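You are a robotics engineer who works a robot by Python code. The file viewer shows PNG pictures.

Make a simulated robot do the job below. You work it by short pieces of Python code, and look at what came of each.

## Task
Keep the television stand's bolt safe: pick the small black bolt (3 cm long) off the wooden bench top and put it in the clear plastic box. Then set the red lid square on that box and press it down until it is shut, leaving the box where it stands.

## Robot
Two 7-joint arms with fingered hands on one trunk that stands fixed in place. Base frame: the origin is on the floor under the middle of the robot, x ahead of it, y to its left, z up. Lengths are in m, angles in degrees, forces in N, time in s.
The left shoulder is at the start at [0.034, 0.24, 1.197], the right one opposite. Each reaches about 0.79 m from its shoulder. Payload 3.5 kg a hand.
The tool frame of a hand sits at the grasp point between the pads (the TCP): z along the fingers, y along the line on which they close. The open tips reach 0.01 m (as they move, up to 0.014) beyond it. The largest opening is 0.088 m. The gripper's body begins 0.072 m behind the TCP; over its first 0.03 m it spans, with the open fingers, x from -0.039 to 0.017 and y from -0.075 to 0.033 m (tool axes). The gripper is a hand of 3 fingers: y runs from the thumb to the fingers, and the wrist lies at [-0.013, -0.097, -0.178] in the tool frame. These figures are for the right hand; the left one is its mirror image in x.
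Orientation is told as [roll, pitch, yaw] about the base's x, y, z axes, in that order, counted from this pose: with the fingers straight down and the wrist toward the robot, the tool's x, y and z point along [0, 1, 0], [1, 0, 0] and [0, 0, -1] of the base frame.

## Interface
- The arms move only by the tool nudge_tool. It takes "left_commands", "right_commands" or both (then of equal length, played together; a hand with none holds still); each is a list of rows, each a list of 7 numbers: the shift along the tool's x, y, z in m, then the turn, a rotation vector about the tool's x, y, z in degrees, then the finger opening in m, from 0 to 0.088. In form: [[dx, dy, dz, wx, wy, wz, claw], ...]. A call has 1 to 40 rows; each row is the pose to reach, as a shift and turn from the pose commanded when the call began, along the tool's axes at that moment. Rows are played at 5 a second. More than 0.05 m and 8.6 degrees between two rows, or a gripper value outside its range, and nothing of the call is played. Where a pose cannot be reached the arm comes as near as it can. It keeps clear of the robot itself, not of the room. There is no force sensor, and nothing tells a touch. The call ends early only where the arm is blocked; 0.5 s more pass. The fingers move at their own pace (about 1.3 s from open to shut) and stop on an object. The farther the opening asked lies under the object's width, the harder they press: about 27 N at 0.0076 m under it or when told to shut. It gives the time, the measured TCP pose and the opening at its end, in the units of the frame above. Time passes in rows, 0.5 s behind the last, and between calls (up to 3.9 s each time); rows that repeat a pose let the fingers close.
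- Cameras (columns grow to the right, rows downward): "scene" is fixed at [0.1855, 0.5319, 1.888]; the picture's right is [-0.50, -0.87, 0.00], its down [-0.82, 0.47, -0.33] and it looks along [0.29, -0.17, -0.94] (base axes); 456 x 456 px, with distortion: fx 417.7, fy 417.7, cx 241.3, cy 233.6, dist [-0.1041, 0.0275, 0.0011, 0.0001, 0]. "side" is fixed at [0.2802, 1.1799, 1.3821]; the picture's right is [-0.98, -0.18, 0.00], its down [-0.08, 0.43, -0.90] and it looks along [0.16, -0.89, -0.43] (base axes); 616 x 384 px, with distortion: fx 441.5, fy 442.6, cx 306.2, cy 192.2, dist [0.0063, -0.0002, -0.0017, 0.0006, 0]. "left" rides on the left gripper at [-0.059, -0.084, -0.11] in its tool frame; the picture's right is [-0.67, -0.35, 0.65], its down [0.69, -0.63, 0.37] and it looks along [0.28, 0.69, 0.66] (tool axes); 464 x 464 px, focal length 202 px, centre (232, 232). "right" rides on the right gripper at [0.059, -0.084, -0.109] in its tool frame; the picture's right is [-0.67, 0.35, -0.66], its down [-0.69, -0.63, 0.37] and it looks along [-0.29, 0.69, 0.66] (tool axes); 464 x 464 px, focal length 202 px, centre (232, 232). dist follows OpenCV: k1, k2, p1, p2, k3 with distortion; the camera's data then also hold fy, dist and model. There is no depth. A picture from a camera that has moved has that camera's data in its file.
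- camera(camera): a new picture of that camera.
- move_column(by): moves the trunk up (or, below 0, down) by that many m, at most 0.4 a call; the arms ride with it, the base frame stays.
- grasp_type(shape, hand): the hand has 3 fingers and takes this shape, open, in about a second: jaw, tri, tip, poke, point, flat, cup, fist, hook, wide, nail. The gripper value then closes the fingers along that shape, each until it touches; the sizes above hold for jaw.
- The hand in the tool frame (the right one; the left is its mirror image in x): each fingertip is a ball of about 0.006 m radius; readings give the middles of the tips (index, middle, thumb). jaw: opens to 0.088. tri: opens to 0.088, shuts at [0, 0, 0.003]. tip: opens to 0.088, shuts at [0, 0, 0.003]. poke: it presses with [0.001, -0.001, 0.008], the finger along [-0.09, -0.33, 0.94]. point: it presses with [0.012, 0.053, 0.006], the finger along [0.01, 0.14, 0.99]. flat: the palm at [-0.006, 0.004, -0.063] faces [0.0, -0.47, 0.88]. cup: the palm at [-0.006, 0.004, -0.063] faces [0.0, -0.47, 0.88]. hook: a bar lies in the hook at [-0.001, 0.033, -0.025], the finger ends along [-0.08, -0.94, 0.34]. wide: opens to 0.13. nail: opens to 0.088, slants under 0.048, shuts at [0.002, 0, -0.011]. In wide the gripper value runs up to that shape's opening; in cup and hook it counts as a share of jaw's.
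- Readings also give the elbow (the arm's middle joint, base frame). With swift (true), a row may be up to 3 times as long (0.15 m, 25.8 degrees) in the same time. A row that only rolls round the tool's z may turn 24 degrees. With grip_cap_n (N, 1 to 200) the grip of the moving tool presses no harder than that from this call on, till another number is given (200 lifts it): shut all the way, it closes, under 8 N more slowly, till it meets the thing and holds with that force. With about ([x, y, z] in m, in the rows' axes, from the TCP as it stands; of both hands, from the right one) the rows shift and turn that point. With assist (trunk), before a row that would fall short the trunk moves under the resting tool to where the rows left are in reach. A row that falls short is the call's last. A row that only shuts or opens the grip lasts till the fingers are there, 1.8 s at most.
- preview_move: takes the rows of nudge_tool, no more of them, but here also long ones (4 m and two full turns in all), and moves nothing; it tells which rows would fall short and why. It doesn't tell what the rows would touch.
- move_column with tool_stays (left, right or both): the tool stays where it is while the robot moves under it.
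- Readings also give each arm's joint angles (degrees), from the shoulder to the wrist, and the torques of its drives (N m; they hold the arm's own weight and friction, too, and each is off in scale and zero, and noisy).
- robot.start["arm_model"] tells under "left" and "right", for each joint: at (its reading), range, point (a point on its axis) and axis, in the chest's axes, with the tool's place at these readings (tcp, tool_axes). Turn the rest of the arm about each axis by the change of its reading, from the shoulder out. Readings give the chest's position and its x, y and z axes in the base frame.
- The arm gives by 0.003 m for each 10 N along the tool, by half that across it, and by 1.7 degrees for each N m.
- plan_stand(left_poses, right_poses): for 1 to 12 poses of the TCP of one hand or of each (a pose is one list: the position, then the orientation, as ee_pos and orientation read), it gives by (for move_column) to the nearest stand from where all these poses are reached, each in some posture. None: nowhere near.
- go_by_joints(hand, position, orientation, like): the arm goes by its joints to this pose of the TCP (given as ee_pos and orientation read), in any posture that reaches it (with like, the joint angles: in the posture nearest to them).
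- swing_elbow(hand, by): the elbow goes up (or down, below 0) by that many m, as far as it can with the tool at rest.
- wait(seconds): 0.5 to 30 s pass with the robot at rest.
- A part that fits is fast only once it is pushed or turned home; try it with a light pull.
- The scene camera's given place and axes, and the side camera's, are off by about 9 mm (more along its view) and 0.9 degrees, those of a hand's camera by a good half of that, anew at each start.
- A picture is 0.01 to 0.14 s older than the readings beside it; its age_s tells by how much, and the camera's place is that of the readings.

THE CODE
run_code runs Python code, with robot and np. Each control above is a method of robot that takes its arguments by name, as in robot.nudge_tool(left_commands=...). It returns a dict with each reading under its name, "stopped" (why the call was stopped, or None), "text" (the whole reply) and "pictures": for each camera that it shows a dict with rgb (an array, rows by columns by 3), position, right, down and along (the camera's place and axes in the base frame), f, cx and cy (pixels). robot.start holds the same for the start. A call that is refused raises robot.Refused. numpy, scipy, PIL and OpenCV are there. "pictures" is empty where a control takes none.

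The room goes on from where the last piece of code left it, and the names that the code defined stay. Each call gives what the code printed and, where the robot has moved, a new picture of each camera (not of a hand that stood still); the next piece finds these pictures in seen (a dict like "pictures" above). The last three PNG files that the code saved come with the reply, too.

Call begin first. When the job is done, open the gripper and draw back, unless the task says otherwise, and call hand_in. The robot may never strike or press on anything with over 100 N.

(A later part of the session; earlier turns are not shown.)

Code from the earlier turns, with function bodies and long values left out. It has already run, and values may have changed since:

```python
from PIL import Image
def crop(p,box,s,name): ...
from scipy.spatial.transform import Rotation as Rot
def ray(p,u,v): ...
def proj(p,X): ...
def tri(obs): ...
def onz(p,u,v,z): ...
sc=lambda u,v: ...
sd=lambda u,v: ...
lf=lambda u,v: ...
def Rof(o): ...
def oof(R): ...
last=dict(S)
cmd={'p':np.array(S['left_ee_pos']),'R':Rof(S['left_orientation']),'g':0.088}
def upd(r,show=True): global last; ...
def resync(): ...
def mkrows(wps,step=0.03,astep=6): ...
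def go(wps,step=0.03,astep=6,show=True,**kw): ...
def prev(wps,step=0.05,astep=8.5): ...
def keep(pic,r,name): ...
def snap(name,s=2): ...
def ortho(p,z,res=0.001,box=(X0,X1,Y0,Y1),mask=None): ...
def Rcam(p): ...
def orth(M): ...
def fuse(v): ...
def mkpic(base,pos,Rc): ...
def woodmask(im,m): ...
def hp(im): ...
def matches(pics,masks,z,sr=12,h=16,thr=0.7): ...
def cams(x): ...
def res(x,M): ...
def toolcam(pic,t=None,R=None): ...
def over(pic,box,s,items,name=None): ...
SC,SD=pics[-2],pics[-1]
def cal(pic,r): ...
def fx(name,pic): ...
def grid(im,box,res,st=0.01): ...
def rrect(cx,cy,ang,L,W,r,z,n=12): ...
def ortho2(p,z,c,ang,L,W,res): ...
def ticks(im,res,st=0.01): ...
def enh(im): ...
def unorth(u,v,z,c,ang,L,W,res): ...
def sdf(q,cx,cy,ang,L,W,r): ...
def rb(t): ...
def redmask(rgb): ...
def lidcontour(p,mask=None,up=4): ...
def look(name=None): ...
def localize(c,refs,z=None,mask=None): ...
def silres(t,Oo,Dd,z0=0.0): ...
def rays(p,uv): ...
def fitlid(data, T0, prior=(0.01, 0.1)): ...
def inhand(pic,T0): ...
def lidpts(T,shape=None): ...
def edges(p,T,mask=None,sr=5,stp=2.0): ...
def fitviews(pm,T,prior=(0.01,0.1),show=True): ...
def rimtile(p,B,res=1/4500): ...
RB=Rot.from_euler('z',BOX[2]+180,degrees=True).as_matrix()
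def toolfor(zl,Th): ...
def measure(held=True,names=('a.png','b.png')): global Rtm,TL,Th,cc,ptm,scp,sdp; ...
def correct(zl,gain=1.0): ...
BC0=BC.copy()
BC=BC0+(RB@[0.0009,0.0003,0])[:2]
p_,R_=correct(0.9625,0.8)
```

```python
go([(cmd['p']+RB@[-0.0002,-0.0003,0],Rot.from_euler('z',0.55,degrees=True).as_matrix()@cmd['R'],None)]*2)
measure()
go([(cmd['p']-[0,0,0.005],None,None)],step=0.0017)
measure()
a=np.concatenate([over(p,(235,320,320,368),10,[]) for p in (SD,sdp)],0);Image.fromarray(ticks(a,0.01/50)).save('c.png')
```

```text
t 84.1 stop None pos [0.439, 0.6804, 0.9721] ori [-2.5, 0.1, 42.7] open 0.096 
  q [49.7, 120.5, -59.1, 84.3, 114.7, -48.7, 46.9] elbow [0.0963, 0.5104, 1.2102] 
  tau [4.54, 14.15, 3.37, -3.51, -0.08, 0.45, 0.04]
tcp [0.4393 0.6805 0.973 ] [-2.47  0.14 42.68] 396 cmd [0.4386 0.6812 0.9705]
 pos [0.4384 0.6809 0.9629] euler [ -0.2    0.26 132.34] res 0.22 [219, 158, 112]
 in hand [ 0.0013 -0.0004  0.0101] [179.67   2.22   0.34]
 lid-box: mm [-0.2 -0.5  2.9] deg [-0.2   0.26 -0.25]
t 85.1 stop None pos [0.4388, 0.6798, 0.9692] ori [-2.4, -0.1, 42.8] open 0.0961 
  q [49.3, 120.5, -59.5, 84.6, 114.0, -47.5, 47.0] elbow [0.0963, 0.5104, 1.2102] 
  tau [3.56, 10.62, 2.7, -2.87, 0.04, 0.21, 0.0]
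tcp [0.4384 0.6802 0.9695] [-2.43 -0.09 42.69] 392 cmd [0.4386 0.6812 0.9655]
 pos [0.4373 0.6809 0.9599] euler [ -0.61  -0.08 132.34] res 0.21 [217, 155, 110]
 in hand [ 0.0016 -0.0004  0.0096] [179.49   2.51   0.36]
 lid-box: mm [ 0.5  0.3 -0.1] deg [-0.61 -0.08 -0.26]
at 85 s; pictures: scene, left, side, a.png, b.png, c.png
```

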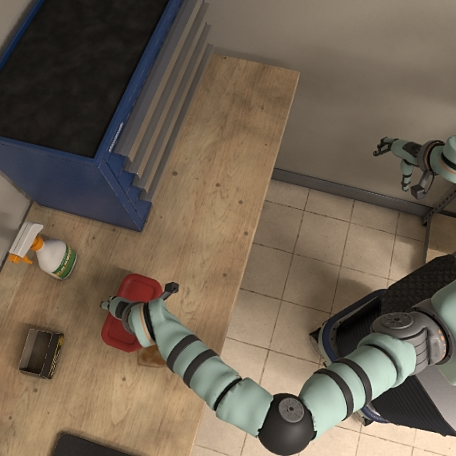

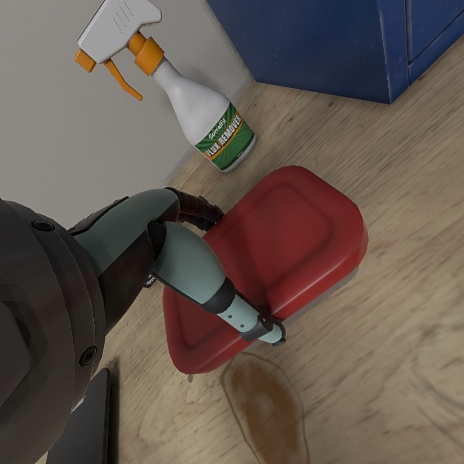

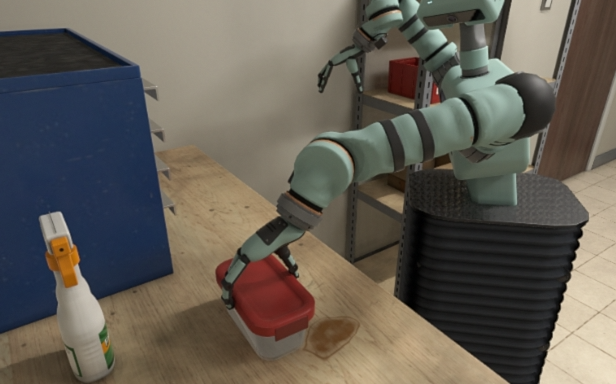

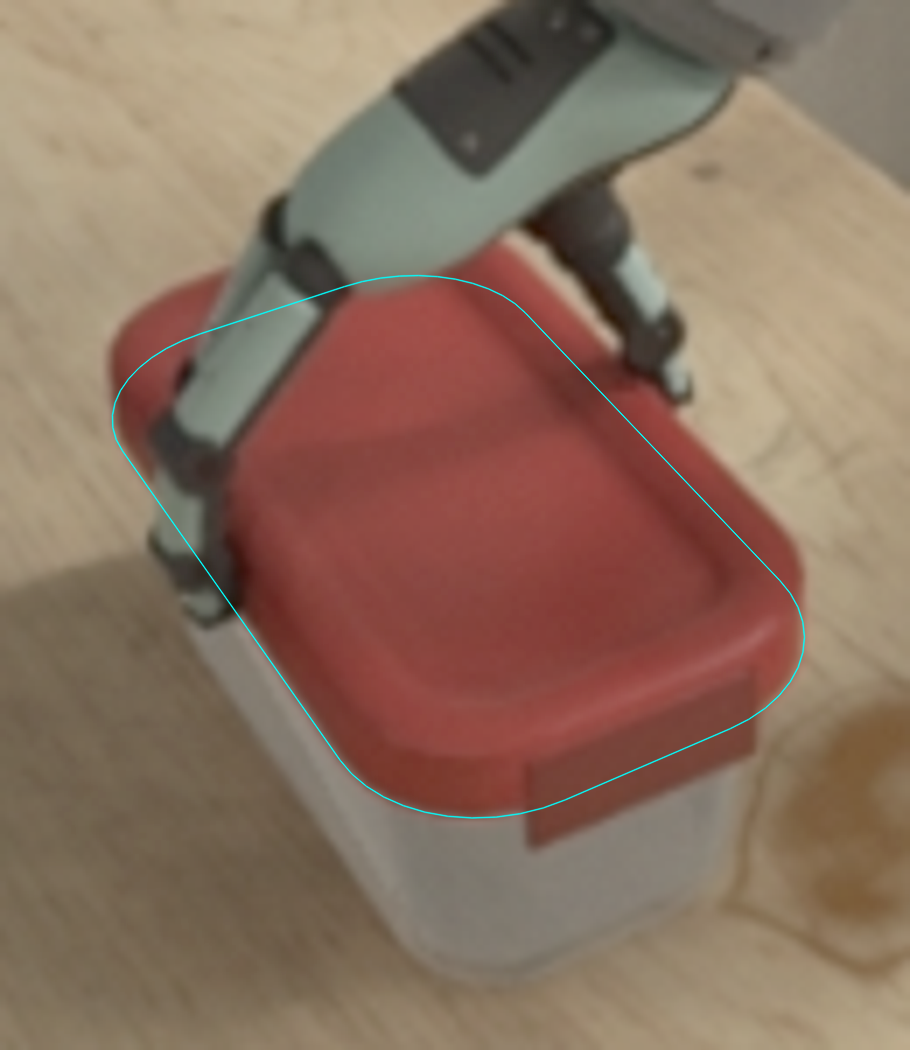

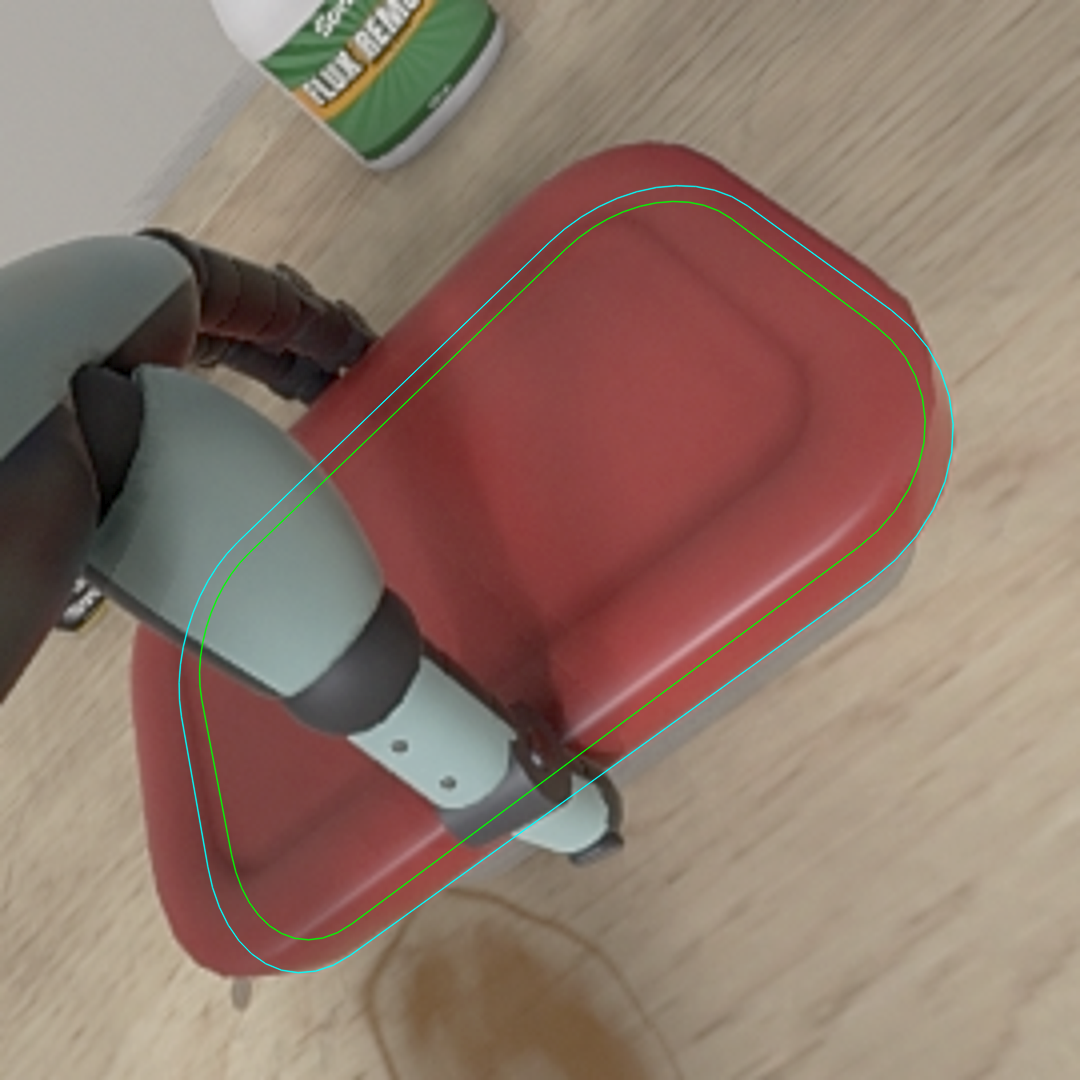

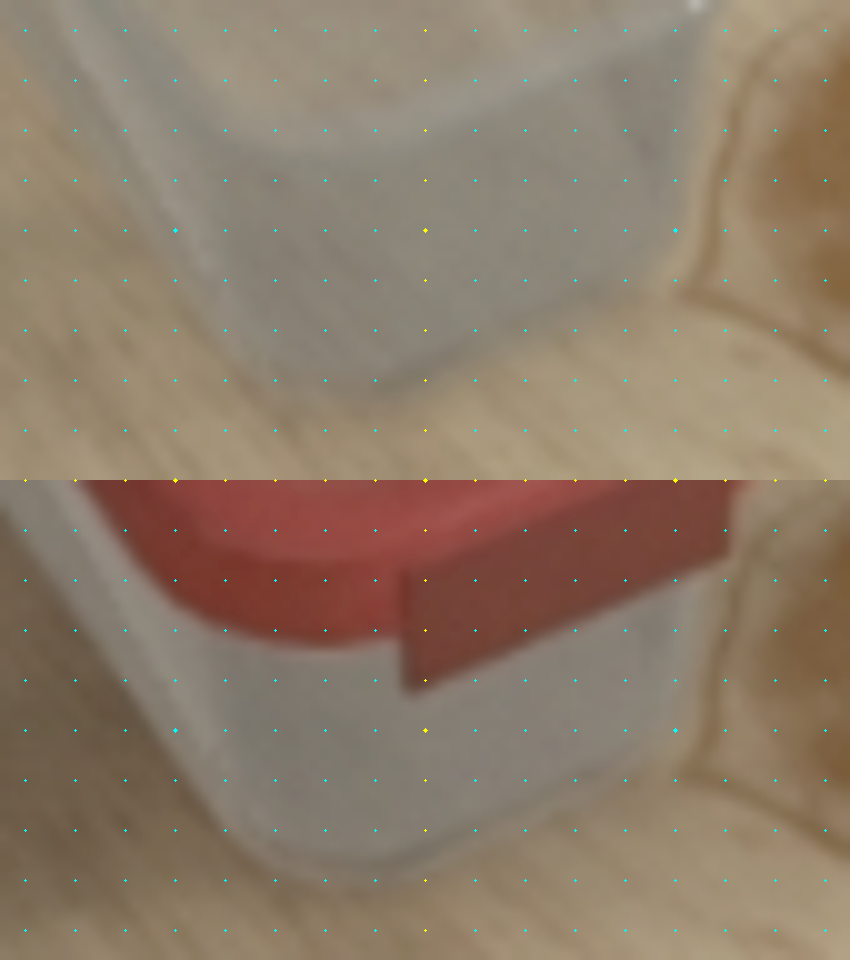

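```python
go([(cmd['p']+[0,0,0.004],None,None)],step=0.003)
BC=BC0+(RB@[0.0007,-0.0005,0])[:2]
measure()
for i in range(3):
    d=np.r_[BC-TL[0][:2],0]
    if np.linalg.norm(d)<0.0003:break
    go([(cmd['p']+0.8*d,None,None)]*2,show=False);measure()
```

```text
t 85.8 stop None pos [0.4386, 0.6796, 0.9717] ori [-2.5, 0.1, 42.7] open 0.0961 
  q [49.4, 120.8, -59.4, 84.7, 114.5, -47.9, 46.9] elbow [0.0935, 0.5122, 1.2108] 
  tau [4.92, 13.98, 3.38, -3.57, -0.03, 0.28, 0.05]
tcp [0.438  0.6804 0.9707] [-2.45  0.11 42.69] 397 cmd [0.4386 0.6812 0.9695]
 pos [0.4371 0.6808 0.9604] euler [ -0.26  -0.44 133.1 ] res 0.2 [216, 158, 111]
 in hand [ 0.0014 -0.0004  0.0102] [179.61   2.89  -0.41]
 lid-box: mm [0.8 1.3 0.4] deg [-0.26 -0.44  0.5 ]
tcp [0.4392 0.6807 0.9711] [-2.44  0.16 42.67] 392 cmd [0.4398 0.6814 0.9695]
 pos [0.4382 0.681  0.9612] euler [ -0.06  -0.3  132.86] res 0.22 [216, 157, 109]
 in hand [ 0.0013 -0.0005  0.0099] [179.77   2.74  -0.2 ]
 lid-box: mm [0.2 0.3 1.2] deg [-0.06 -0.3   0.27]
tcp [0.44   0.681  0.9708] [-2.45  0.15 42.67] 391 cmd [0.4401 0.6814 0.9695]
 pos [0.4389 0.6815 0.9606] euler [ -0.08   0.16 132.34] res 0.2 [211, 157, 112]
 in hand [ 0.0015 -0.0005  0.0101] [179.78   2.29   0.32]
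 lid-box: mm [ 0.1 -0.5  0.6] deg [-0.08  0.16 -0.25]
tcp [0.4401 0.6804 0.9717] [-2.44  0.13 42.69] 390 cmd [0.4399 0.6811 0.9695]
 pos [0.4391 0.6808 0.9615] euler [ -0.22   0.04 132.37] res 0.21 [214, 155, 111]
 in hand [ 0.0015 -0.0004  0.0102] [179.66   2.4    0.32]
 lid-box: mm [-0.5 -0.2  1.5] deg [-0.22  0.04 -0.22]
at 87 s; pictures: scene, side, a.png, b.png
```

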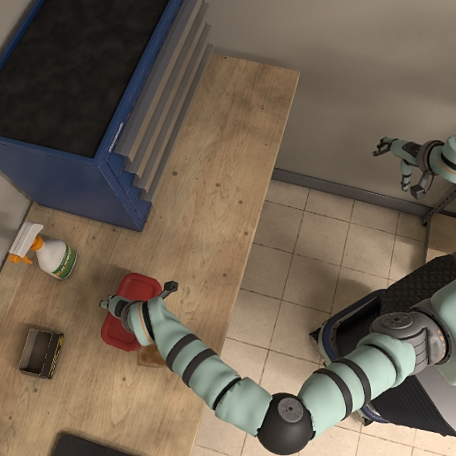

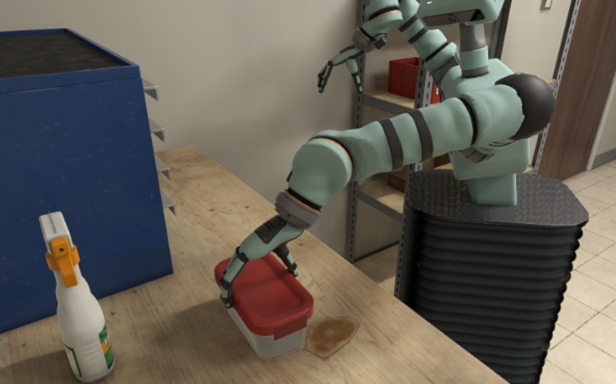

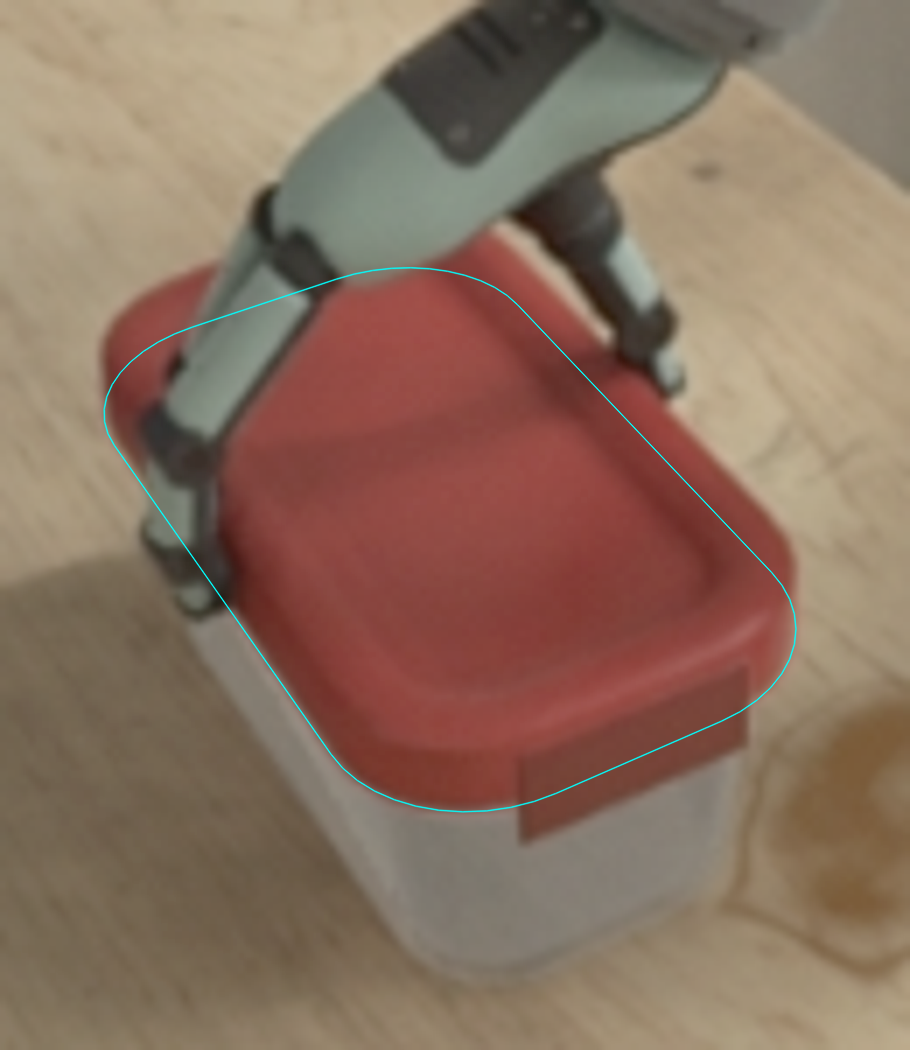

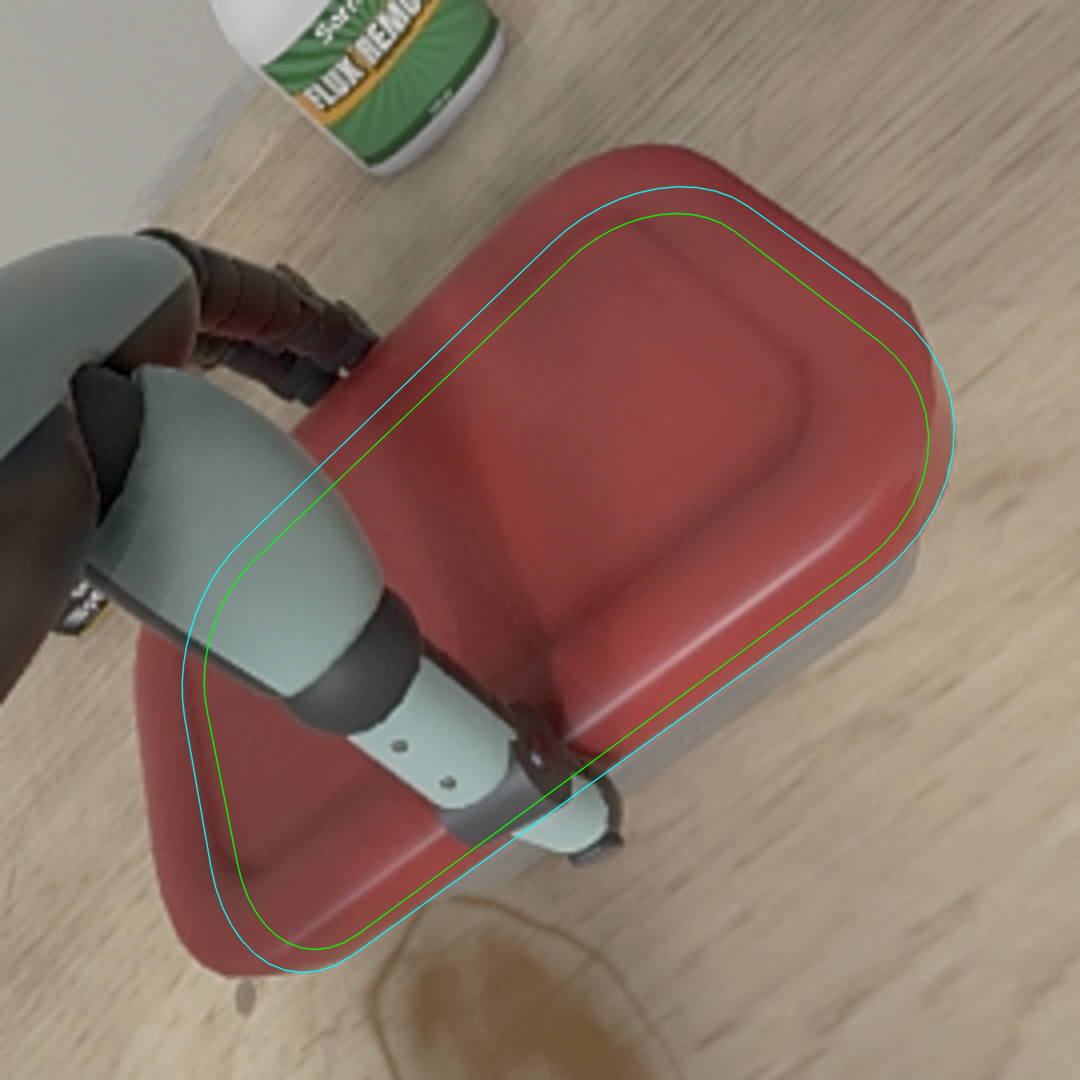

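```python
go([(cmd['p']+RB@[0.0004,0,0]-[0,0,0.004],None,None)],step=0.0014)
measure()
```

```text
t 88.4 stop None pos [0.44, 0.6803, 0.9681] ori [-2.5, 0.2, 42.7] open 0.0957 
  q [49.3, 120.0, -59.2, 84.1, 114.1, -47.9, 47.0] elbow [0.0943, 0.5108, 1.2049] 
  tau [4.59, 13.12, 3.01, -4.28, -0.06, 0.43, -0.01]
tcp [0.4402 0.6811 0.968 ] [-2.46  0.14 42.66] 388 cmd [0.4396 0.6814 0.9655]
 pos [0.4395 0.6812 0.9583] euler [ -0.26  -1.59 133.2 ] res 0.24 [215, 154, 108]
 in hand [ 0.001  -0.0004  0.0096] [179.57   4.05  -0.54]
 lid-box: mm [-0.5 -0.8 -1.7] deg [-0.25 -1.59  0.6 ]
at 88 s; pictures: scene, left, side, a.png, b.png
```

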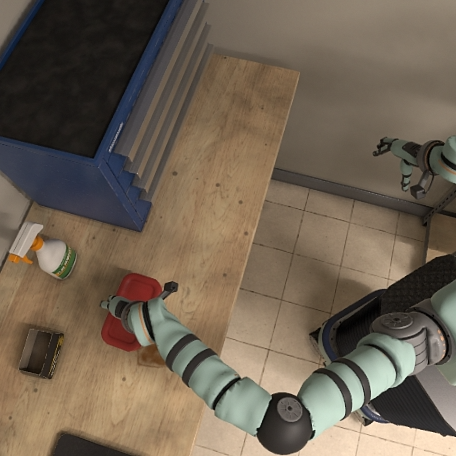

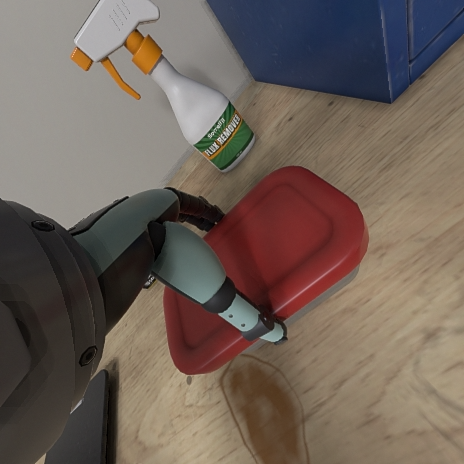

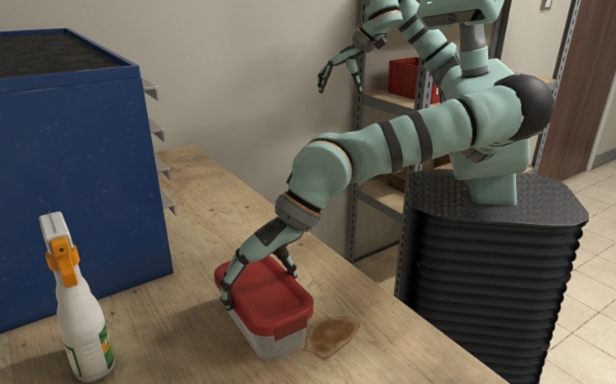

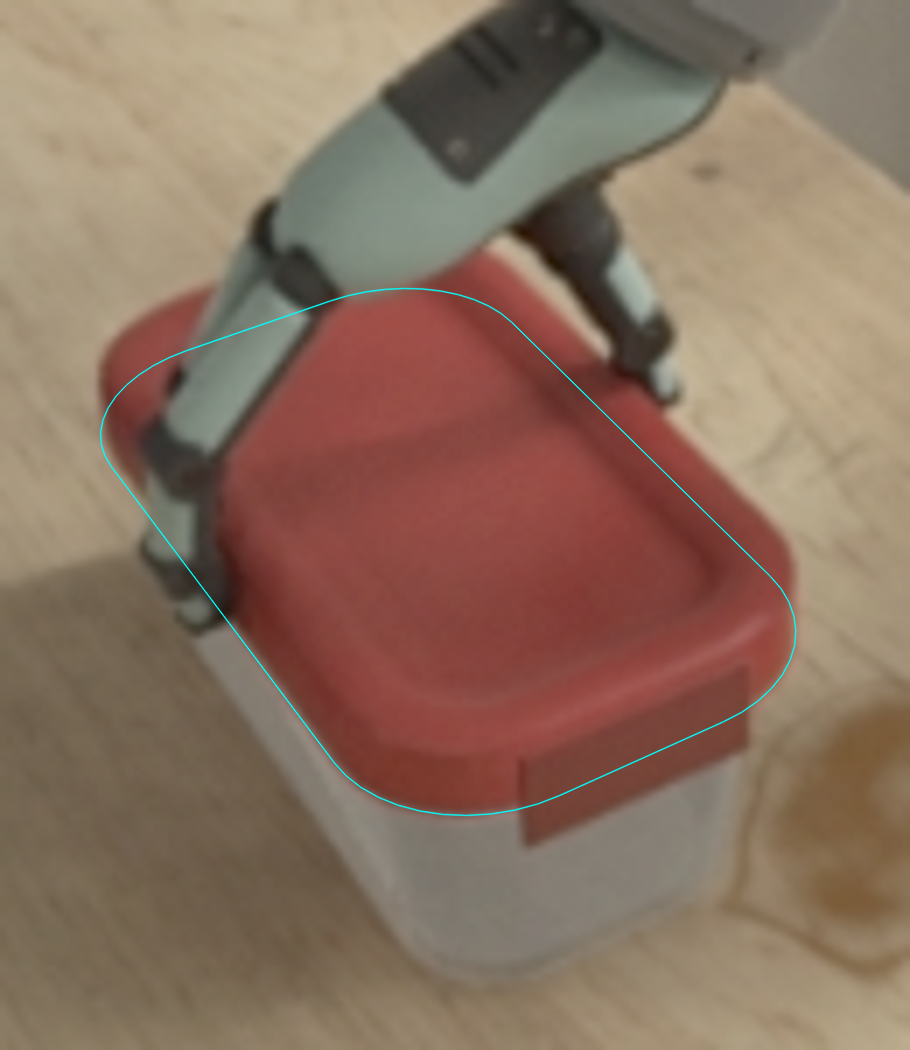

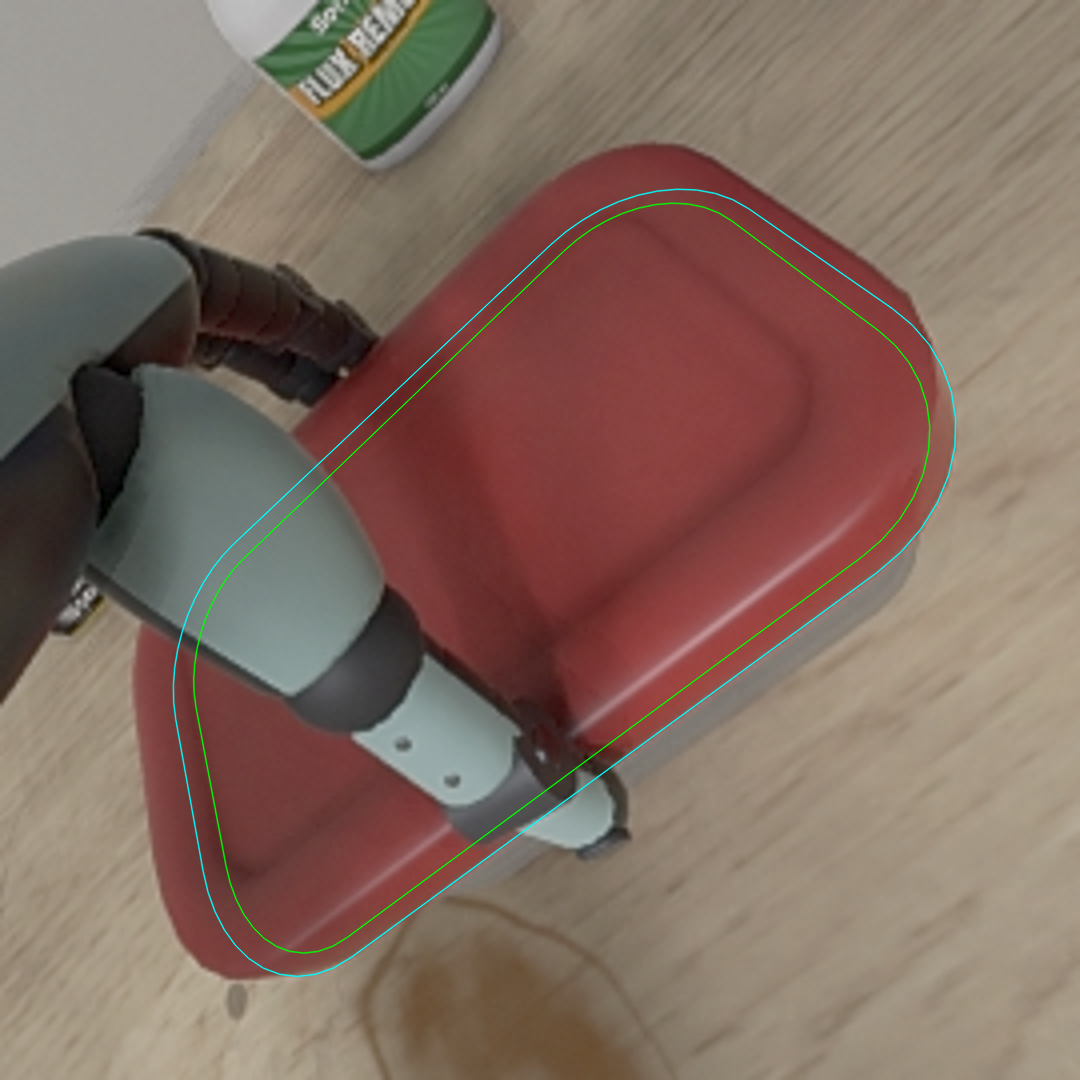

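```python
BC=BC0.copy()
def corners():
    q=np.array([[0.083,0,0],[-0.083,0,0],[0,0.048,0],[0,-0.048,0]])@TL[1].T+TL[0];print(' z +x,-x,+y,-y',q[:,2].round(4))
go([(cmd['p']+RB@[0.002,0,0],None,None)]*2)
measure();corners()
go([(cmd['p']-[0,0,0.0015],None,None)]*2)
measure();corners()
```

```text
t 89.0 stop None pos [0.4398, 0.6827, 0.9666] ori [-2.5, 0.1, 42.7] open 0.0957 
  q [49.2, 120.1, -59.5, 84.0, 114.4, -47.7, 46.5] elbow [0.0973, 0.5138, 1.2111] 
  tau [4.66, 13.55, 3.5, -4.07, -0.18, 0.36, 0.06]
tcp [0.4393 0.6824 0.9677] [-2.45  0.13 42.67] 383 cmd [0.4383 0.6829 0.9655]
 pos [0.4386 0.6824 0.9574] euler [ -0.15   0.26 132.84] res 0.21 [209, 158, 108]
 in hand [ 0.001  -0.0004  0.0102] [179.71   2.19  -0.17]
 lid-box: mm [ 1.7 -1.4 -2.6] deg [-0.15  0.26  0.24]
 z +x,-x,+y,-y [0.957  0.9578 0.9573 0.9575]
t 89.6 stop None pos [0.4392, 0.6825, 0.9669] ori [-2.5, 0.2, 42.7] open 0.0956 
  q [49.2, 120.0, -59.6, 83.9, 114.4, -47.5, 46.3] elbow [0.0946, 0.5117, 1.2084] 
  tau [4.69, 13.16, 3.26, -4.44, -0.07, 0.41, -0.05]
tcp [0.4391 0.683  0.9665] [-2.46  0.15 42.68] 379 cmd [0.4383 0.6829 0.964 ]
 pos [0.4384 0.6831 0.9563] euler [ -0.26   1.04 132.64] res 0.25 [211, 160, 105]
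 in hand [ 0.001  -0.0005  0.0102] [179.59   1.41   0.05]
 lid-box: mm [ 2.4 -1.7 -3.7] deg [-0.26  1.04  0.04]
 z +x,-x,+y,-y [0.9547 0.9578 0.956  0.9565]
at 90 s; pictures: scene, side, a.png, b.png
```

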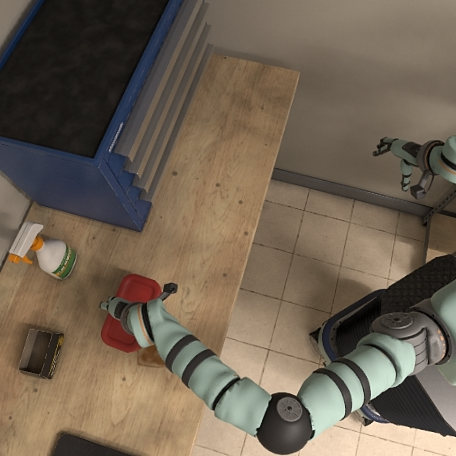

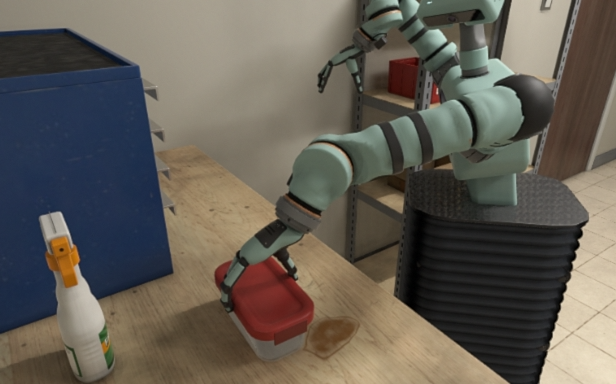

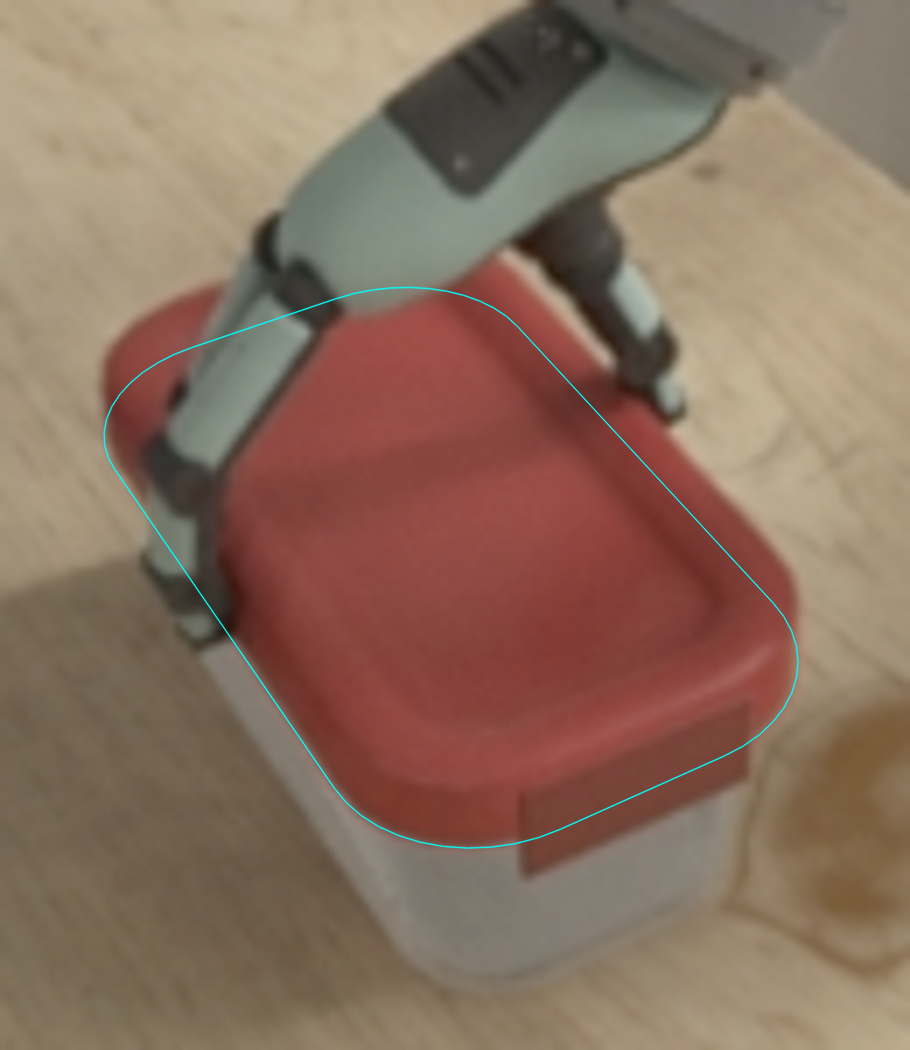

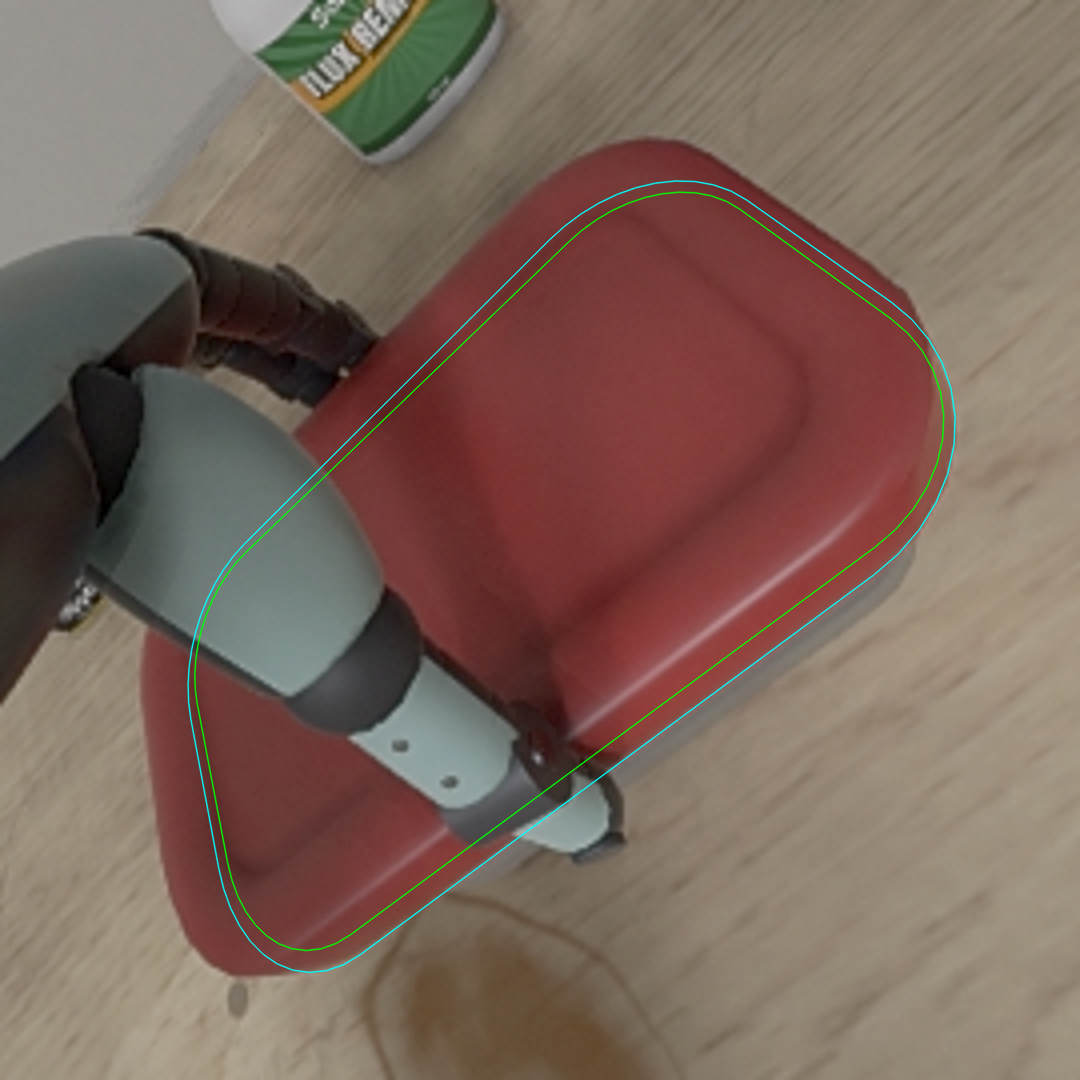

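```python
go([(cmd['p']+RB@[-0.001,0.0004,0]-[0,0,0.002],None,None)]*2)
measure();corners()
for i in range(3):
    if ptm[2]-cmd['p'][2]>0.004 or abs(np.degrees(Rot.from_matrix(RB.T@TL[1]).as_rotvec()[1]))>2.2: break
    go([(cmd['p']-[0,0,0.0025],None,None)]*2)
    measure();corners()
```

```text
t 90.1 stop None pos [0.4385, 0.681, 0.9642] ori [-2.4, 0.1, 42.7] open 0.0956 
  q [49.0, 120.1, -59.8, 84.5, 113.8, -47.0, 46.9] elbow [0.0971, 0.5146, 1.2083] 
  tau [4.41, 13.93, 3.13, -3.61, -0.02, 0.35, 0.01]
tcp [0.4387 0.6818 0.9641] [-2.42  0.12 42.69] 403 cmd [0.4386 0.6819 0.962 ]
 pos [0.4378 0.6821 0.9538] euler [ -0.24   0.51 132.43] res 0.21 [207, 155, 107]
 in hand [ 0.0013 -0.0004  0.0103] [179.65   1.92   0.26]
 lid-box: mm [ 2.  -0.6 -6.2] deg [-0.24  0.51 -0.16]
 z +x,-x,+y,-y [0.953  0.9545 0.9536 0.954 ]
t 90.7 stop None pos [0.4394, 0.6817, 0.9622] ori [-2.5, 0.2, 42.8] open 0.0956 
  q [48.8, 119.9, -59.8, 84.3, 113.6, -46.7, 46.9] elbow [0.0973, 0.5135, 1.2075] 
  tau [4.6, 13.98, 3.38, -3.51, -0.11, 0.42, 0.01]
tcp [0.4395 0.682  0.9617] [-2.44  0.16 42.69] 393 cmd [0.4386 0.6819 0.9595]
 pos [0.4383 0.6825 0.9514] euler [  0.03  -0.06 132.23] res 0.19 [208, 141, 108]
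 in hand [ 0.0016 -0.0005  0.0102] [179.89   2.5    0.45]
 lid-box: mm [ 1.9 -1.3 -8.6] deg [ 0.02 -0.06 -0.36]
 z +x,-x,+y,-y [0.9515 0.9513 0.9515 0.9514]
t 91.2 stop None pos [0.4388, 0.6813, 0.9597] ori [-2.5, 0.1, 42.8] open 0.0955 
  q [48.7, 119.8, -59.9, 84.6, 113.2, -46.3, 47.2] elbow [0.0973, 0.5135, 1.2075] 
  tau [4.58, 13.02, 3.15, -3.39, -0.02, 0.23, -0.06]
tcp [0.4396 0.6813 0.9601] [-2.49  0.07 42.71] 396 cmd [0.4386 0.6819 0.957 ]
 pos [0.4385 0.6819 0.95  ] euler [ -0.16  -0.17 132.32] res 0.2 [213, 142, 106]
 in hand [ 0.0016 -0.0005  0.0101] [179.78   2.66   0.39]
 lid-box: mm [  1.4  -1.  -10. ] deg [-0.16 -0.17 -0.28]
 z +x,-x,+y,-y [0.9502 0.9497 0.9498 0.9501]
t 91.7 stop None pos [0.4397, 0.6819, 0.9598] ori [-2.6, 0.0, 42.7] open 0.0955 
  q [48.6, 119.7, -60.1, 84.4, 113.2, -45.9, 46.9] elbow [0.0978, 0.5163, 1.2065] 
  tau [3.41, 10.52, 1.84, -2.86, 0.1, -0.19, -0.13]
tcp [0.4394 0.6814 0.9596] [-2.49 -0.04 42.67] 396 cmd [0.4386 0.6819 0.9545]
 pos [0.4384 0.6819 0.95  ] euler [ -0.17  -0.17 132.34] res 0.21 [211, 141, 105]
 in hand [ 0.0014 -0.0004  0.0095] [179.89   2.66   0.33]
 lid-box: mm [  1.4  -0.9 -10. ] deg [-0.17 -0.17 -0.26]
 z +x,-x,+y,-y [0.9502 0.9497 0.9498 0.9501]
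at 92 s; pictures: scene, left, side, a.png, b.png
```

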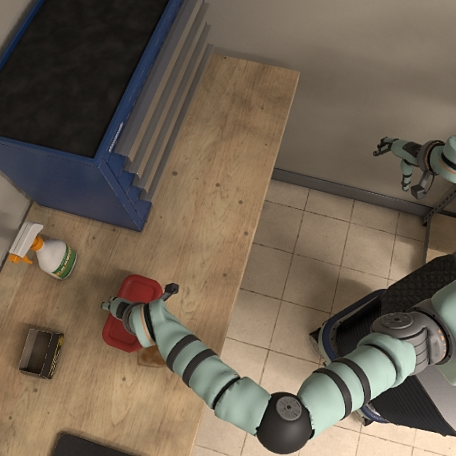

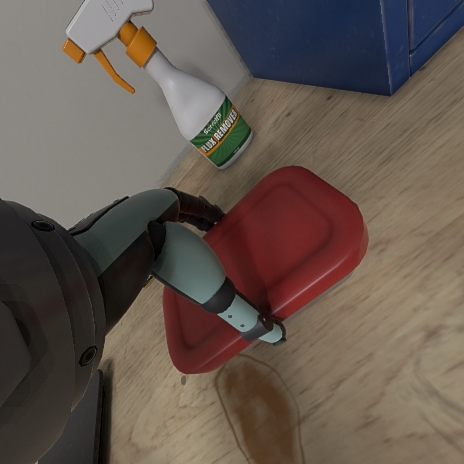

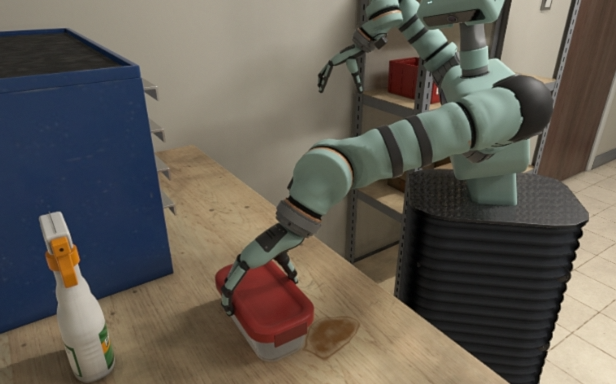

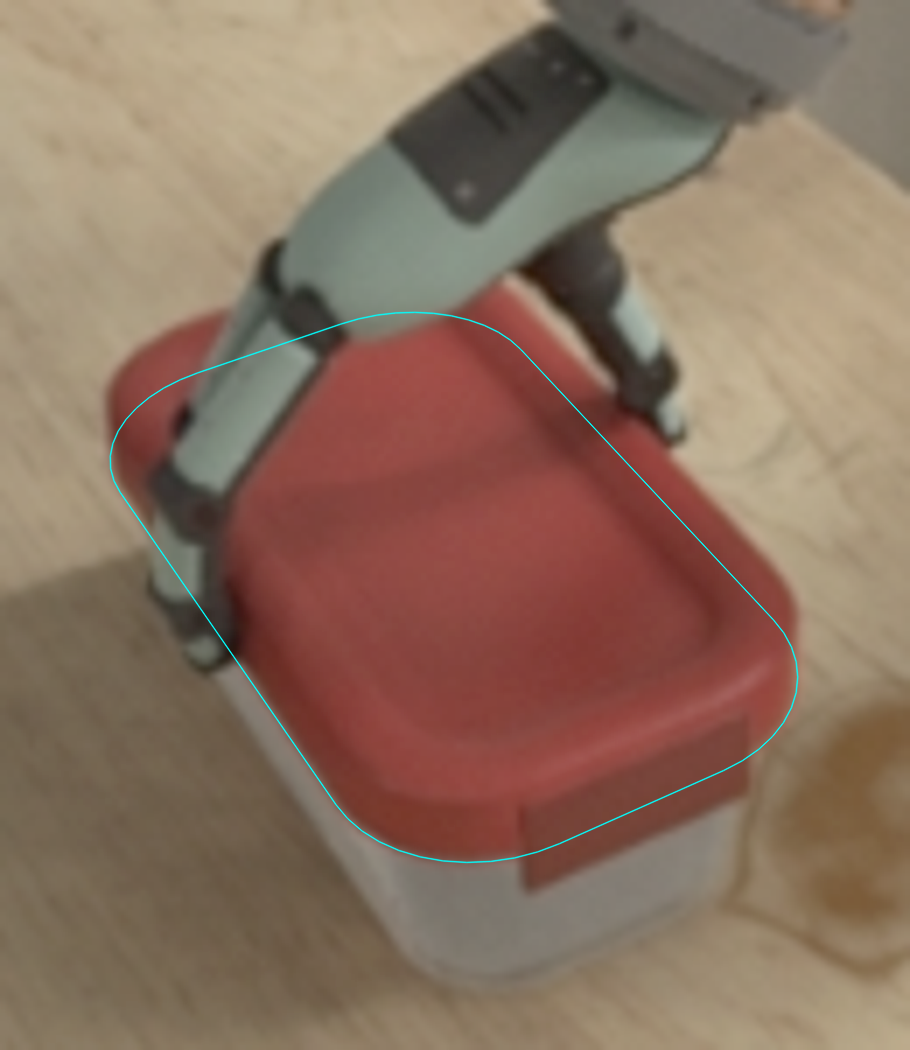

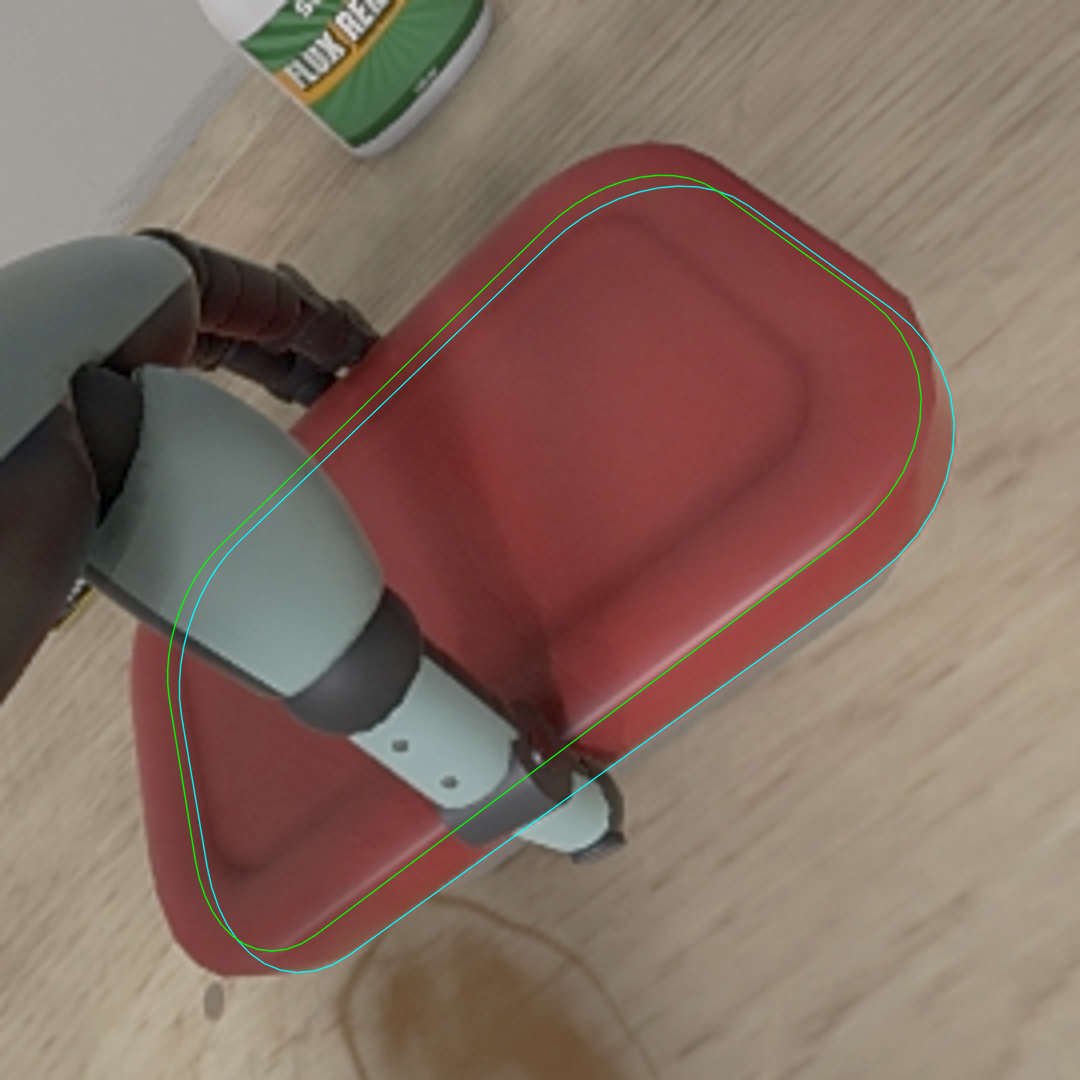

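```python
go([(cmd['p']+[0,0,0.0025],None,None),(None,None,0.1),(None,None,0.114),(None,None,0.114)])
go([(np.r_[cmd['p'][:2],1.01],None,None),([0.4384,0.6819,1.02],[0,0,42.4],None)],step=0.012)
measure(held=False);corners()
upd(robot.grasp_type(shape='fist',hand='left'));print(last['left_fingertips'])
sdp=fx('side',robot.camera(camera='side')['pictures']['side'])
pz=np.array(last['left_ee_pos']);over(sdp,(200,170,330,330),7,[('pt',[pz+[0,0,0.01]],(0,255,0)),('ball',pz+np.array(last['left_fingertips'])@cmd['R'].T,(0,255,255))],'c.png');
```

```text
t 93.3 stop None pos [0.4394, 0.6822, 0.9594] ori [-2.6, 0.1, 42.7] open 0.114 
  q [48.6, 119.8, -60.1, 84.5, 113.3, -46.1, 47.0] elbow [0.096, 0.5152, 1.2068] 
  tau [4.83, 13.27, 3.33, -3.89, -0.08, 0.41, 0.0]
t 94.9 stop None pos [0.4382, 0.6803, 1.0202] ori [0.2, 0.0, 42.2] open 0.1142 
  q [51.1, 121.4, -52.4, 81.7, 116.9, -60.0, 47.2] elbow [0.0936, 0.5075, 1.2155] 
  tau [4.87, 12.25, 3.24, -4.09, -0.07, 0.46, -0.02]
tcp [0.4388 0.6806 1.0216] [ 0.09  0.01 42.19] 580 cmd [0.4384 0.6819 1.02  ]
 pos [0.4381 0.6823 0.9502] euler [ -0.07  -0.18 132.2 ] res 0.21 [171, 226, 95]
 lid-box: mm [ 1.9 -1.  -9.8] deg [-0.07 -0.18 -0.4 ]
 z +x,-x,+y,-y [0.9505 0.9499 0.9502 0.9503]
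t 96.5 stop None pos [0.4381, 0.6803, 1.0198] ori [0.2, 0.0, 42.2] open 0.0 
  q [51.1, 121.4, -52.4, 81.7, 116.9, -59.9, 47.2] elbow [0.0936, 0.5075, 1.2155] 
  tau [4.93, 12.77, 3.37, -3.92, -0.07, 0.28, -0.04]
[[-0.0041, -0.0037, -0.0481], [0.0078, -0.0056, -0.0453], [-0.0178, 0.0178, -0.0156]]
at 97 s; pictures: scene, left, side, a.png, b.png, c.png
```

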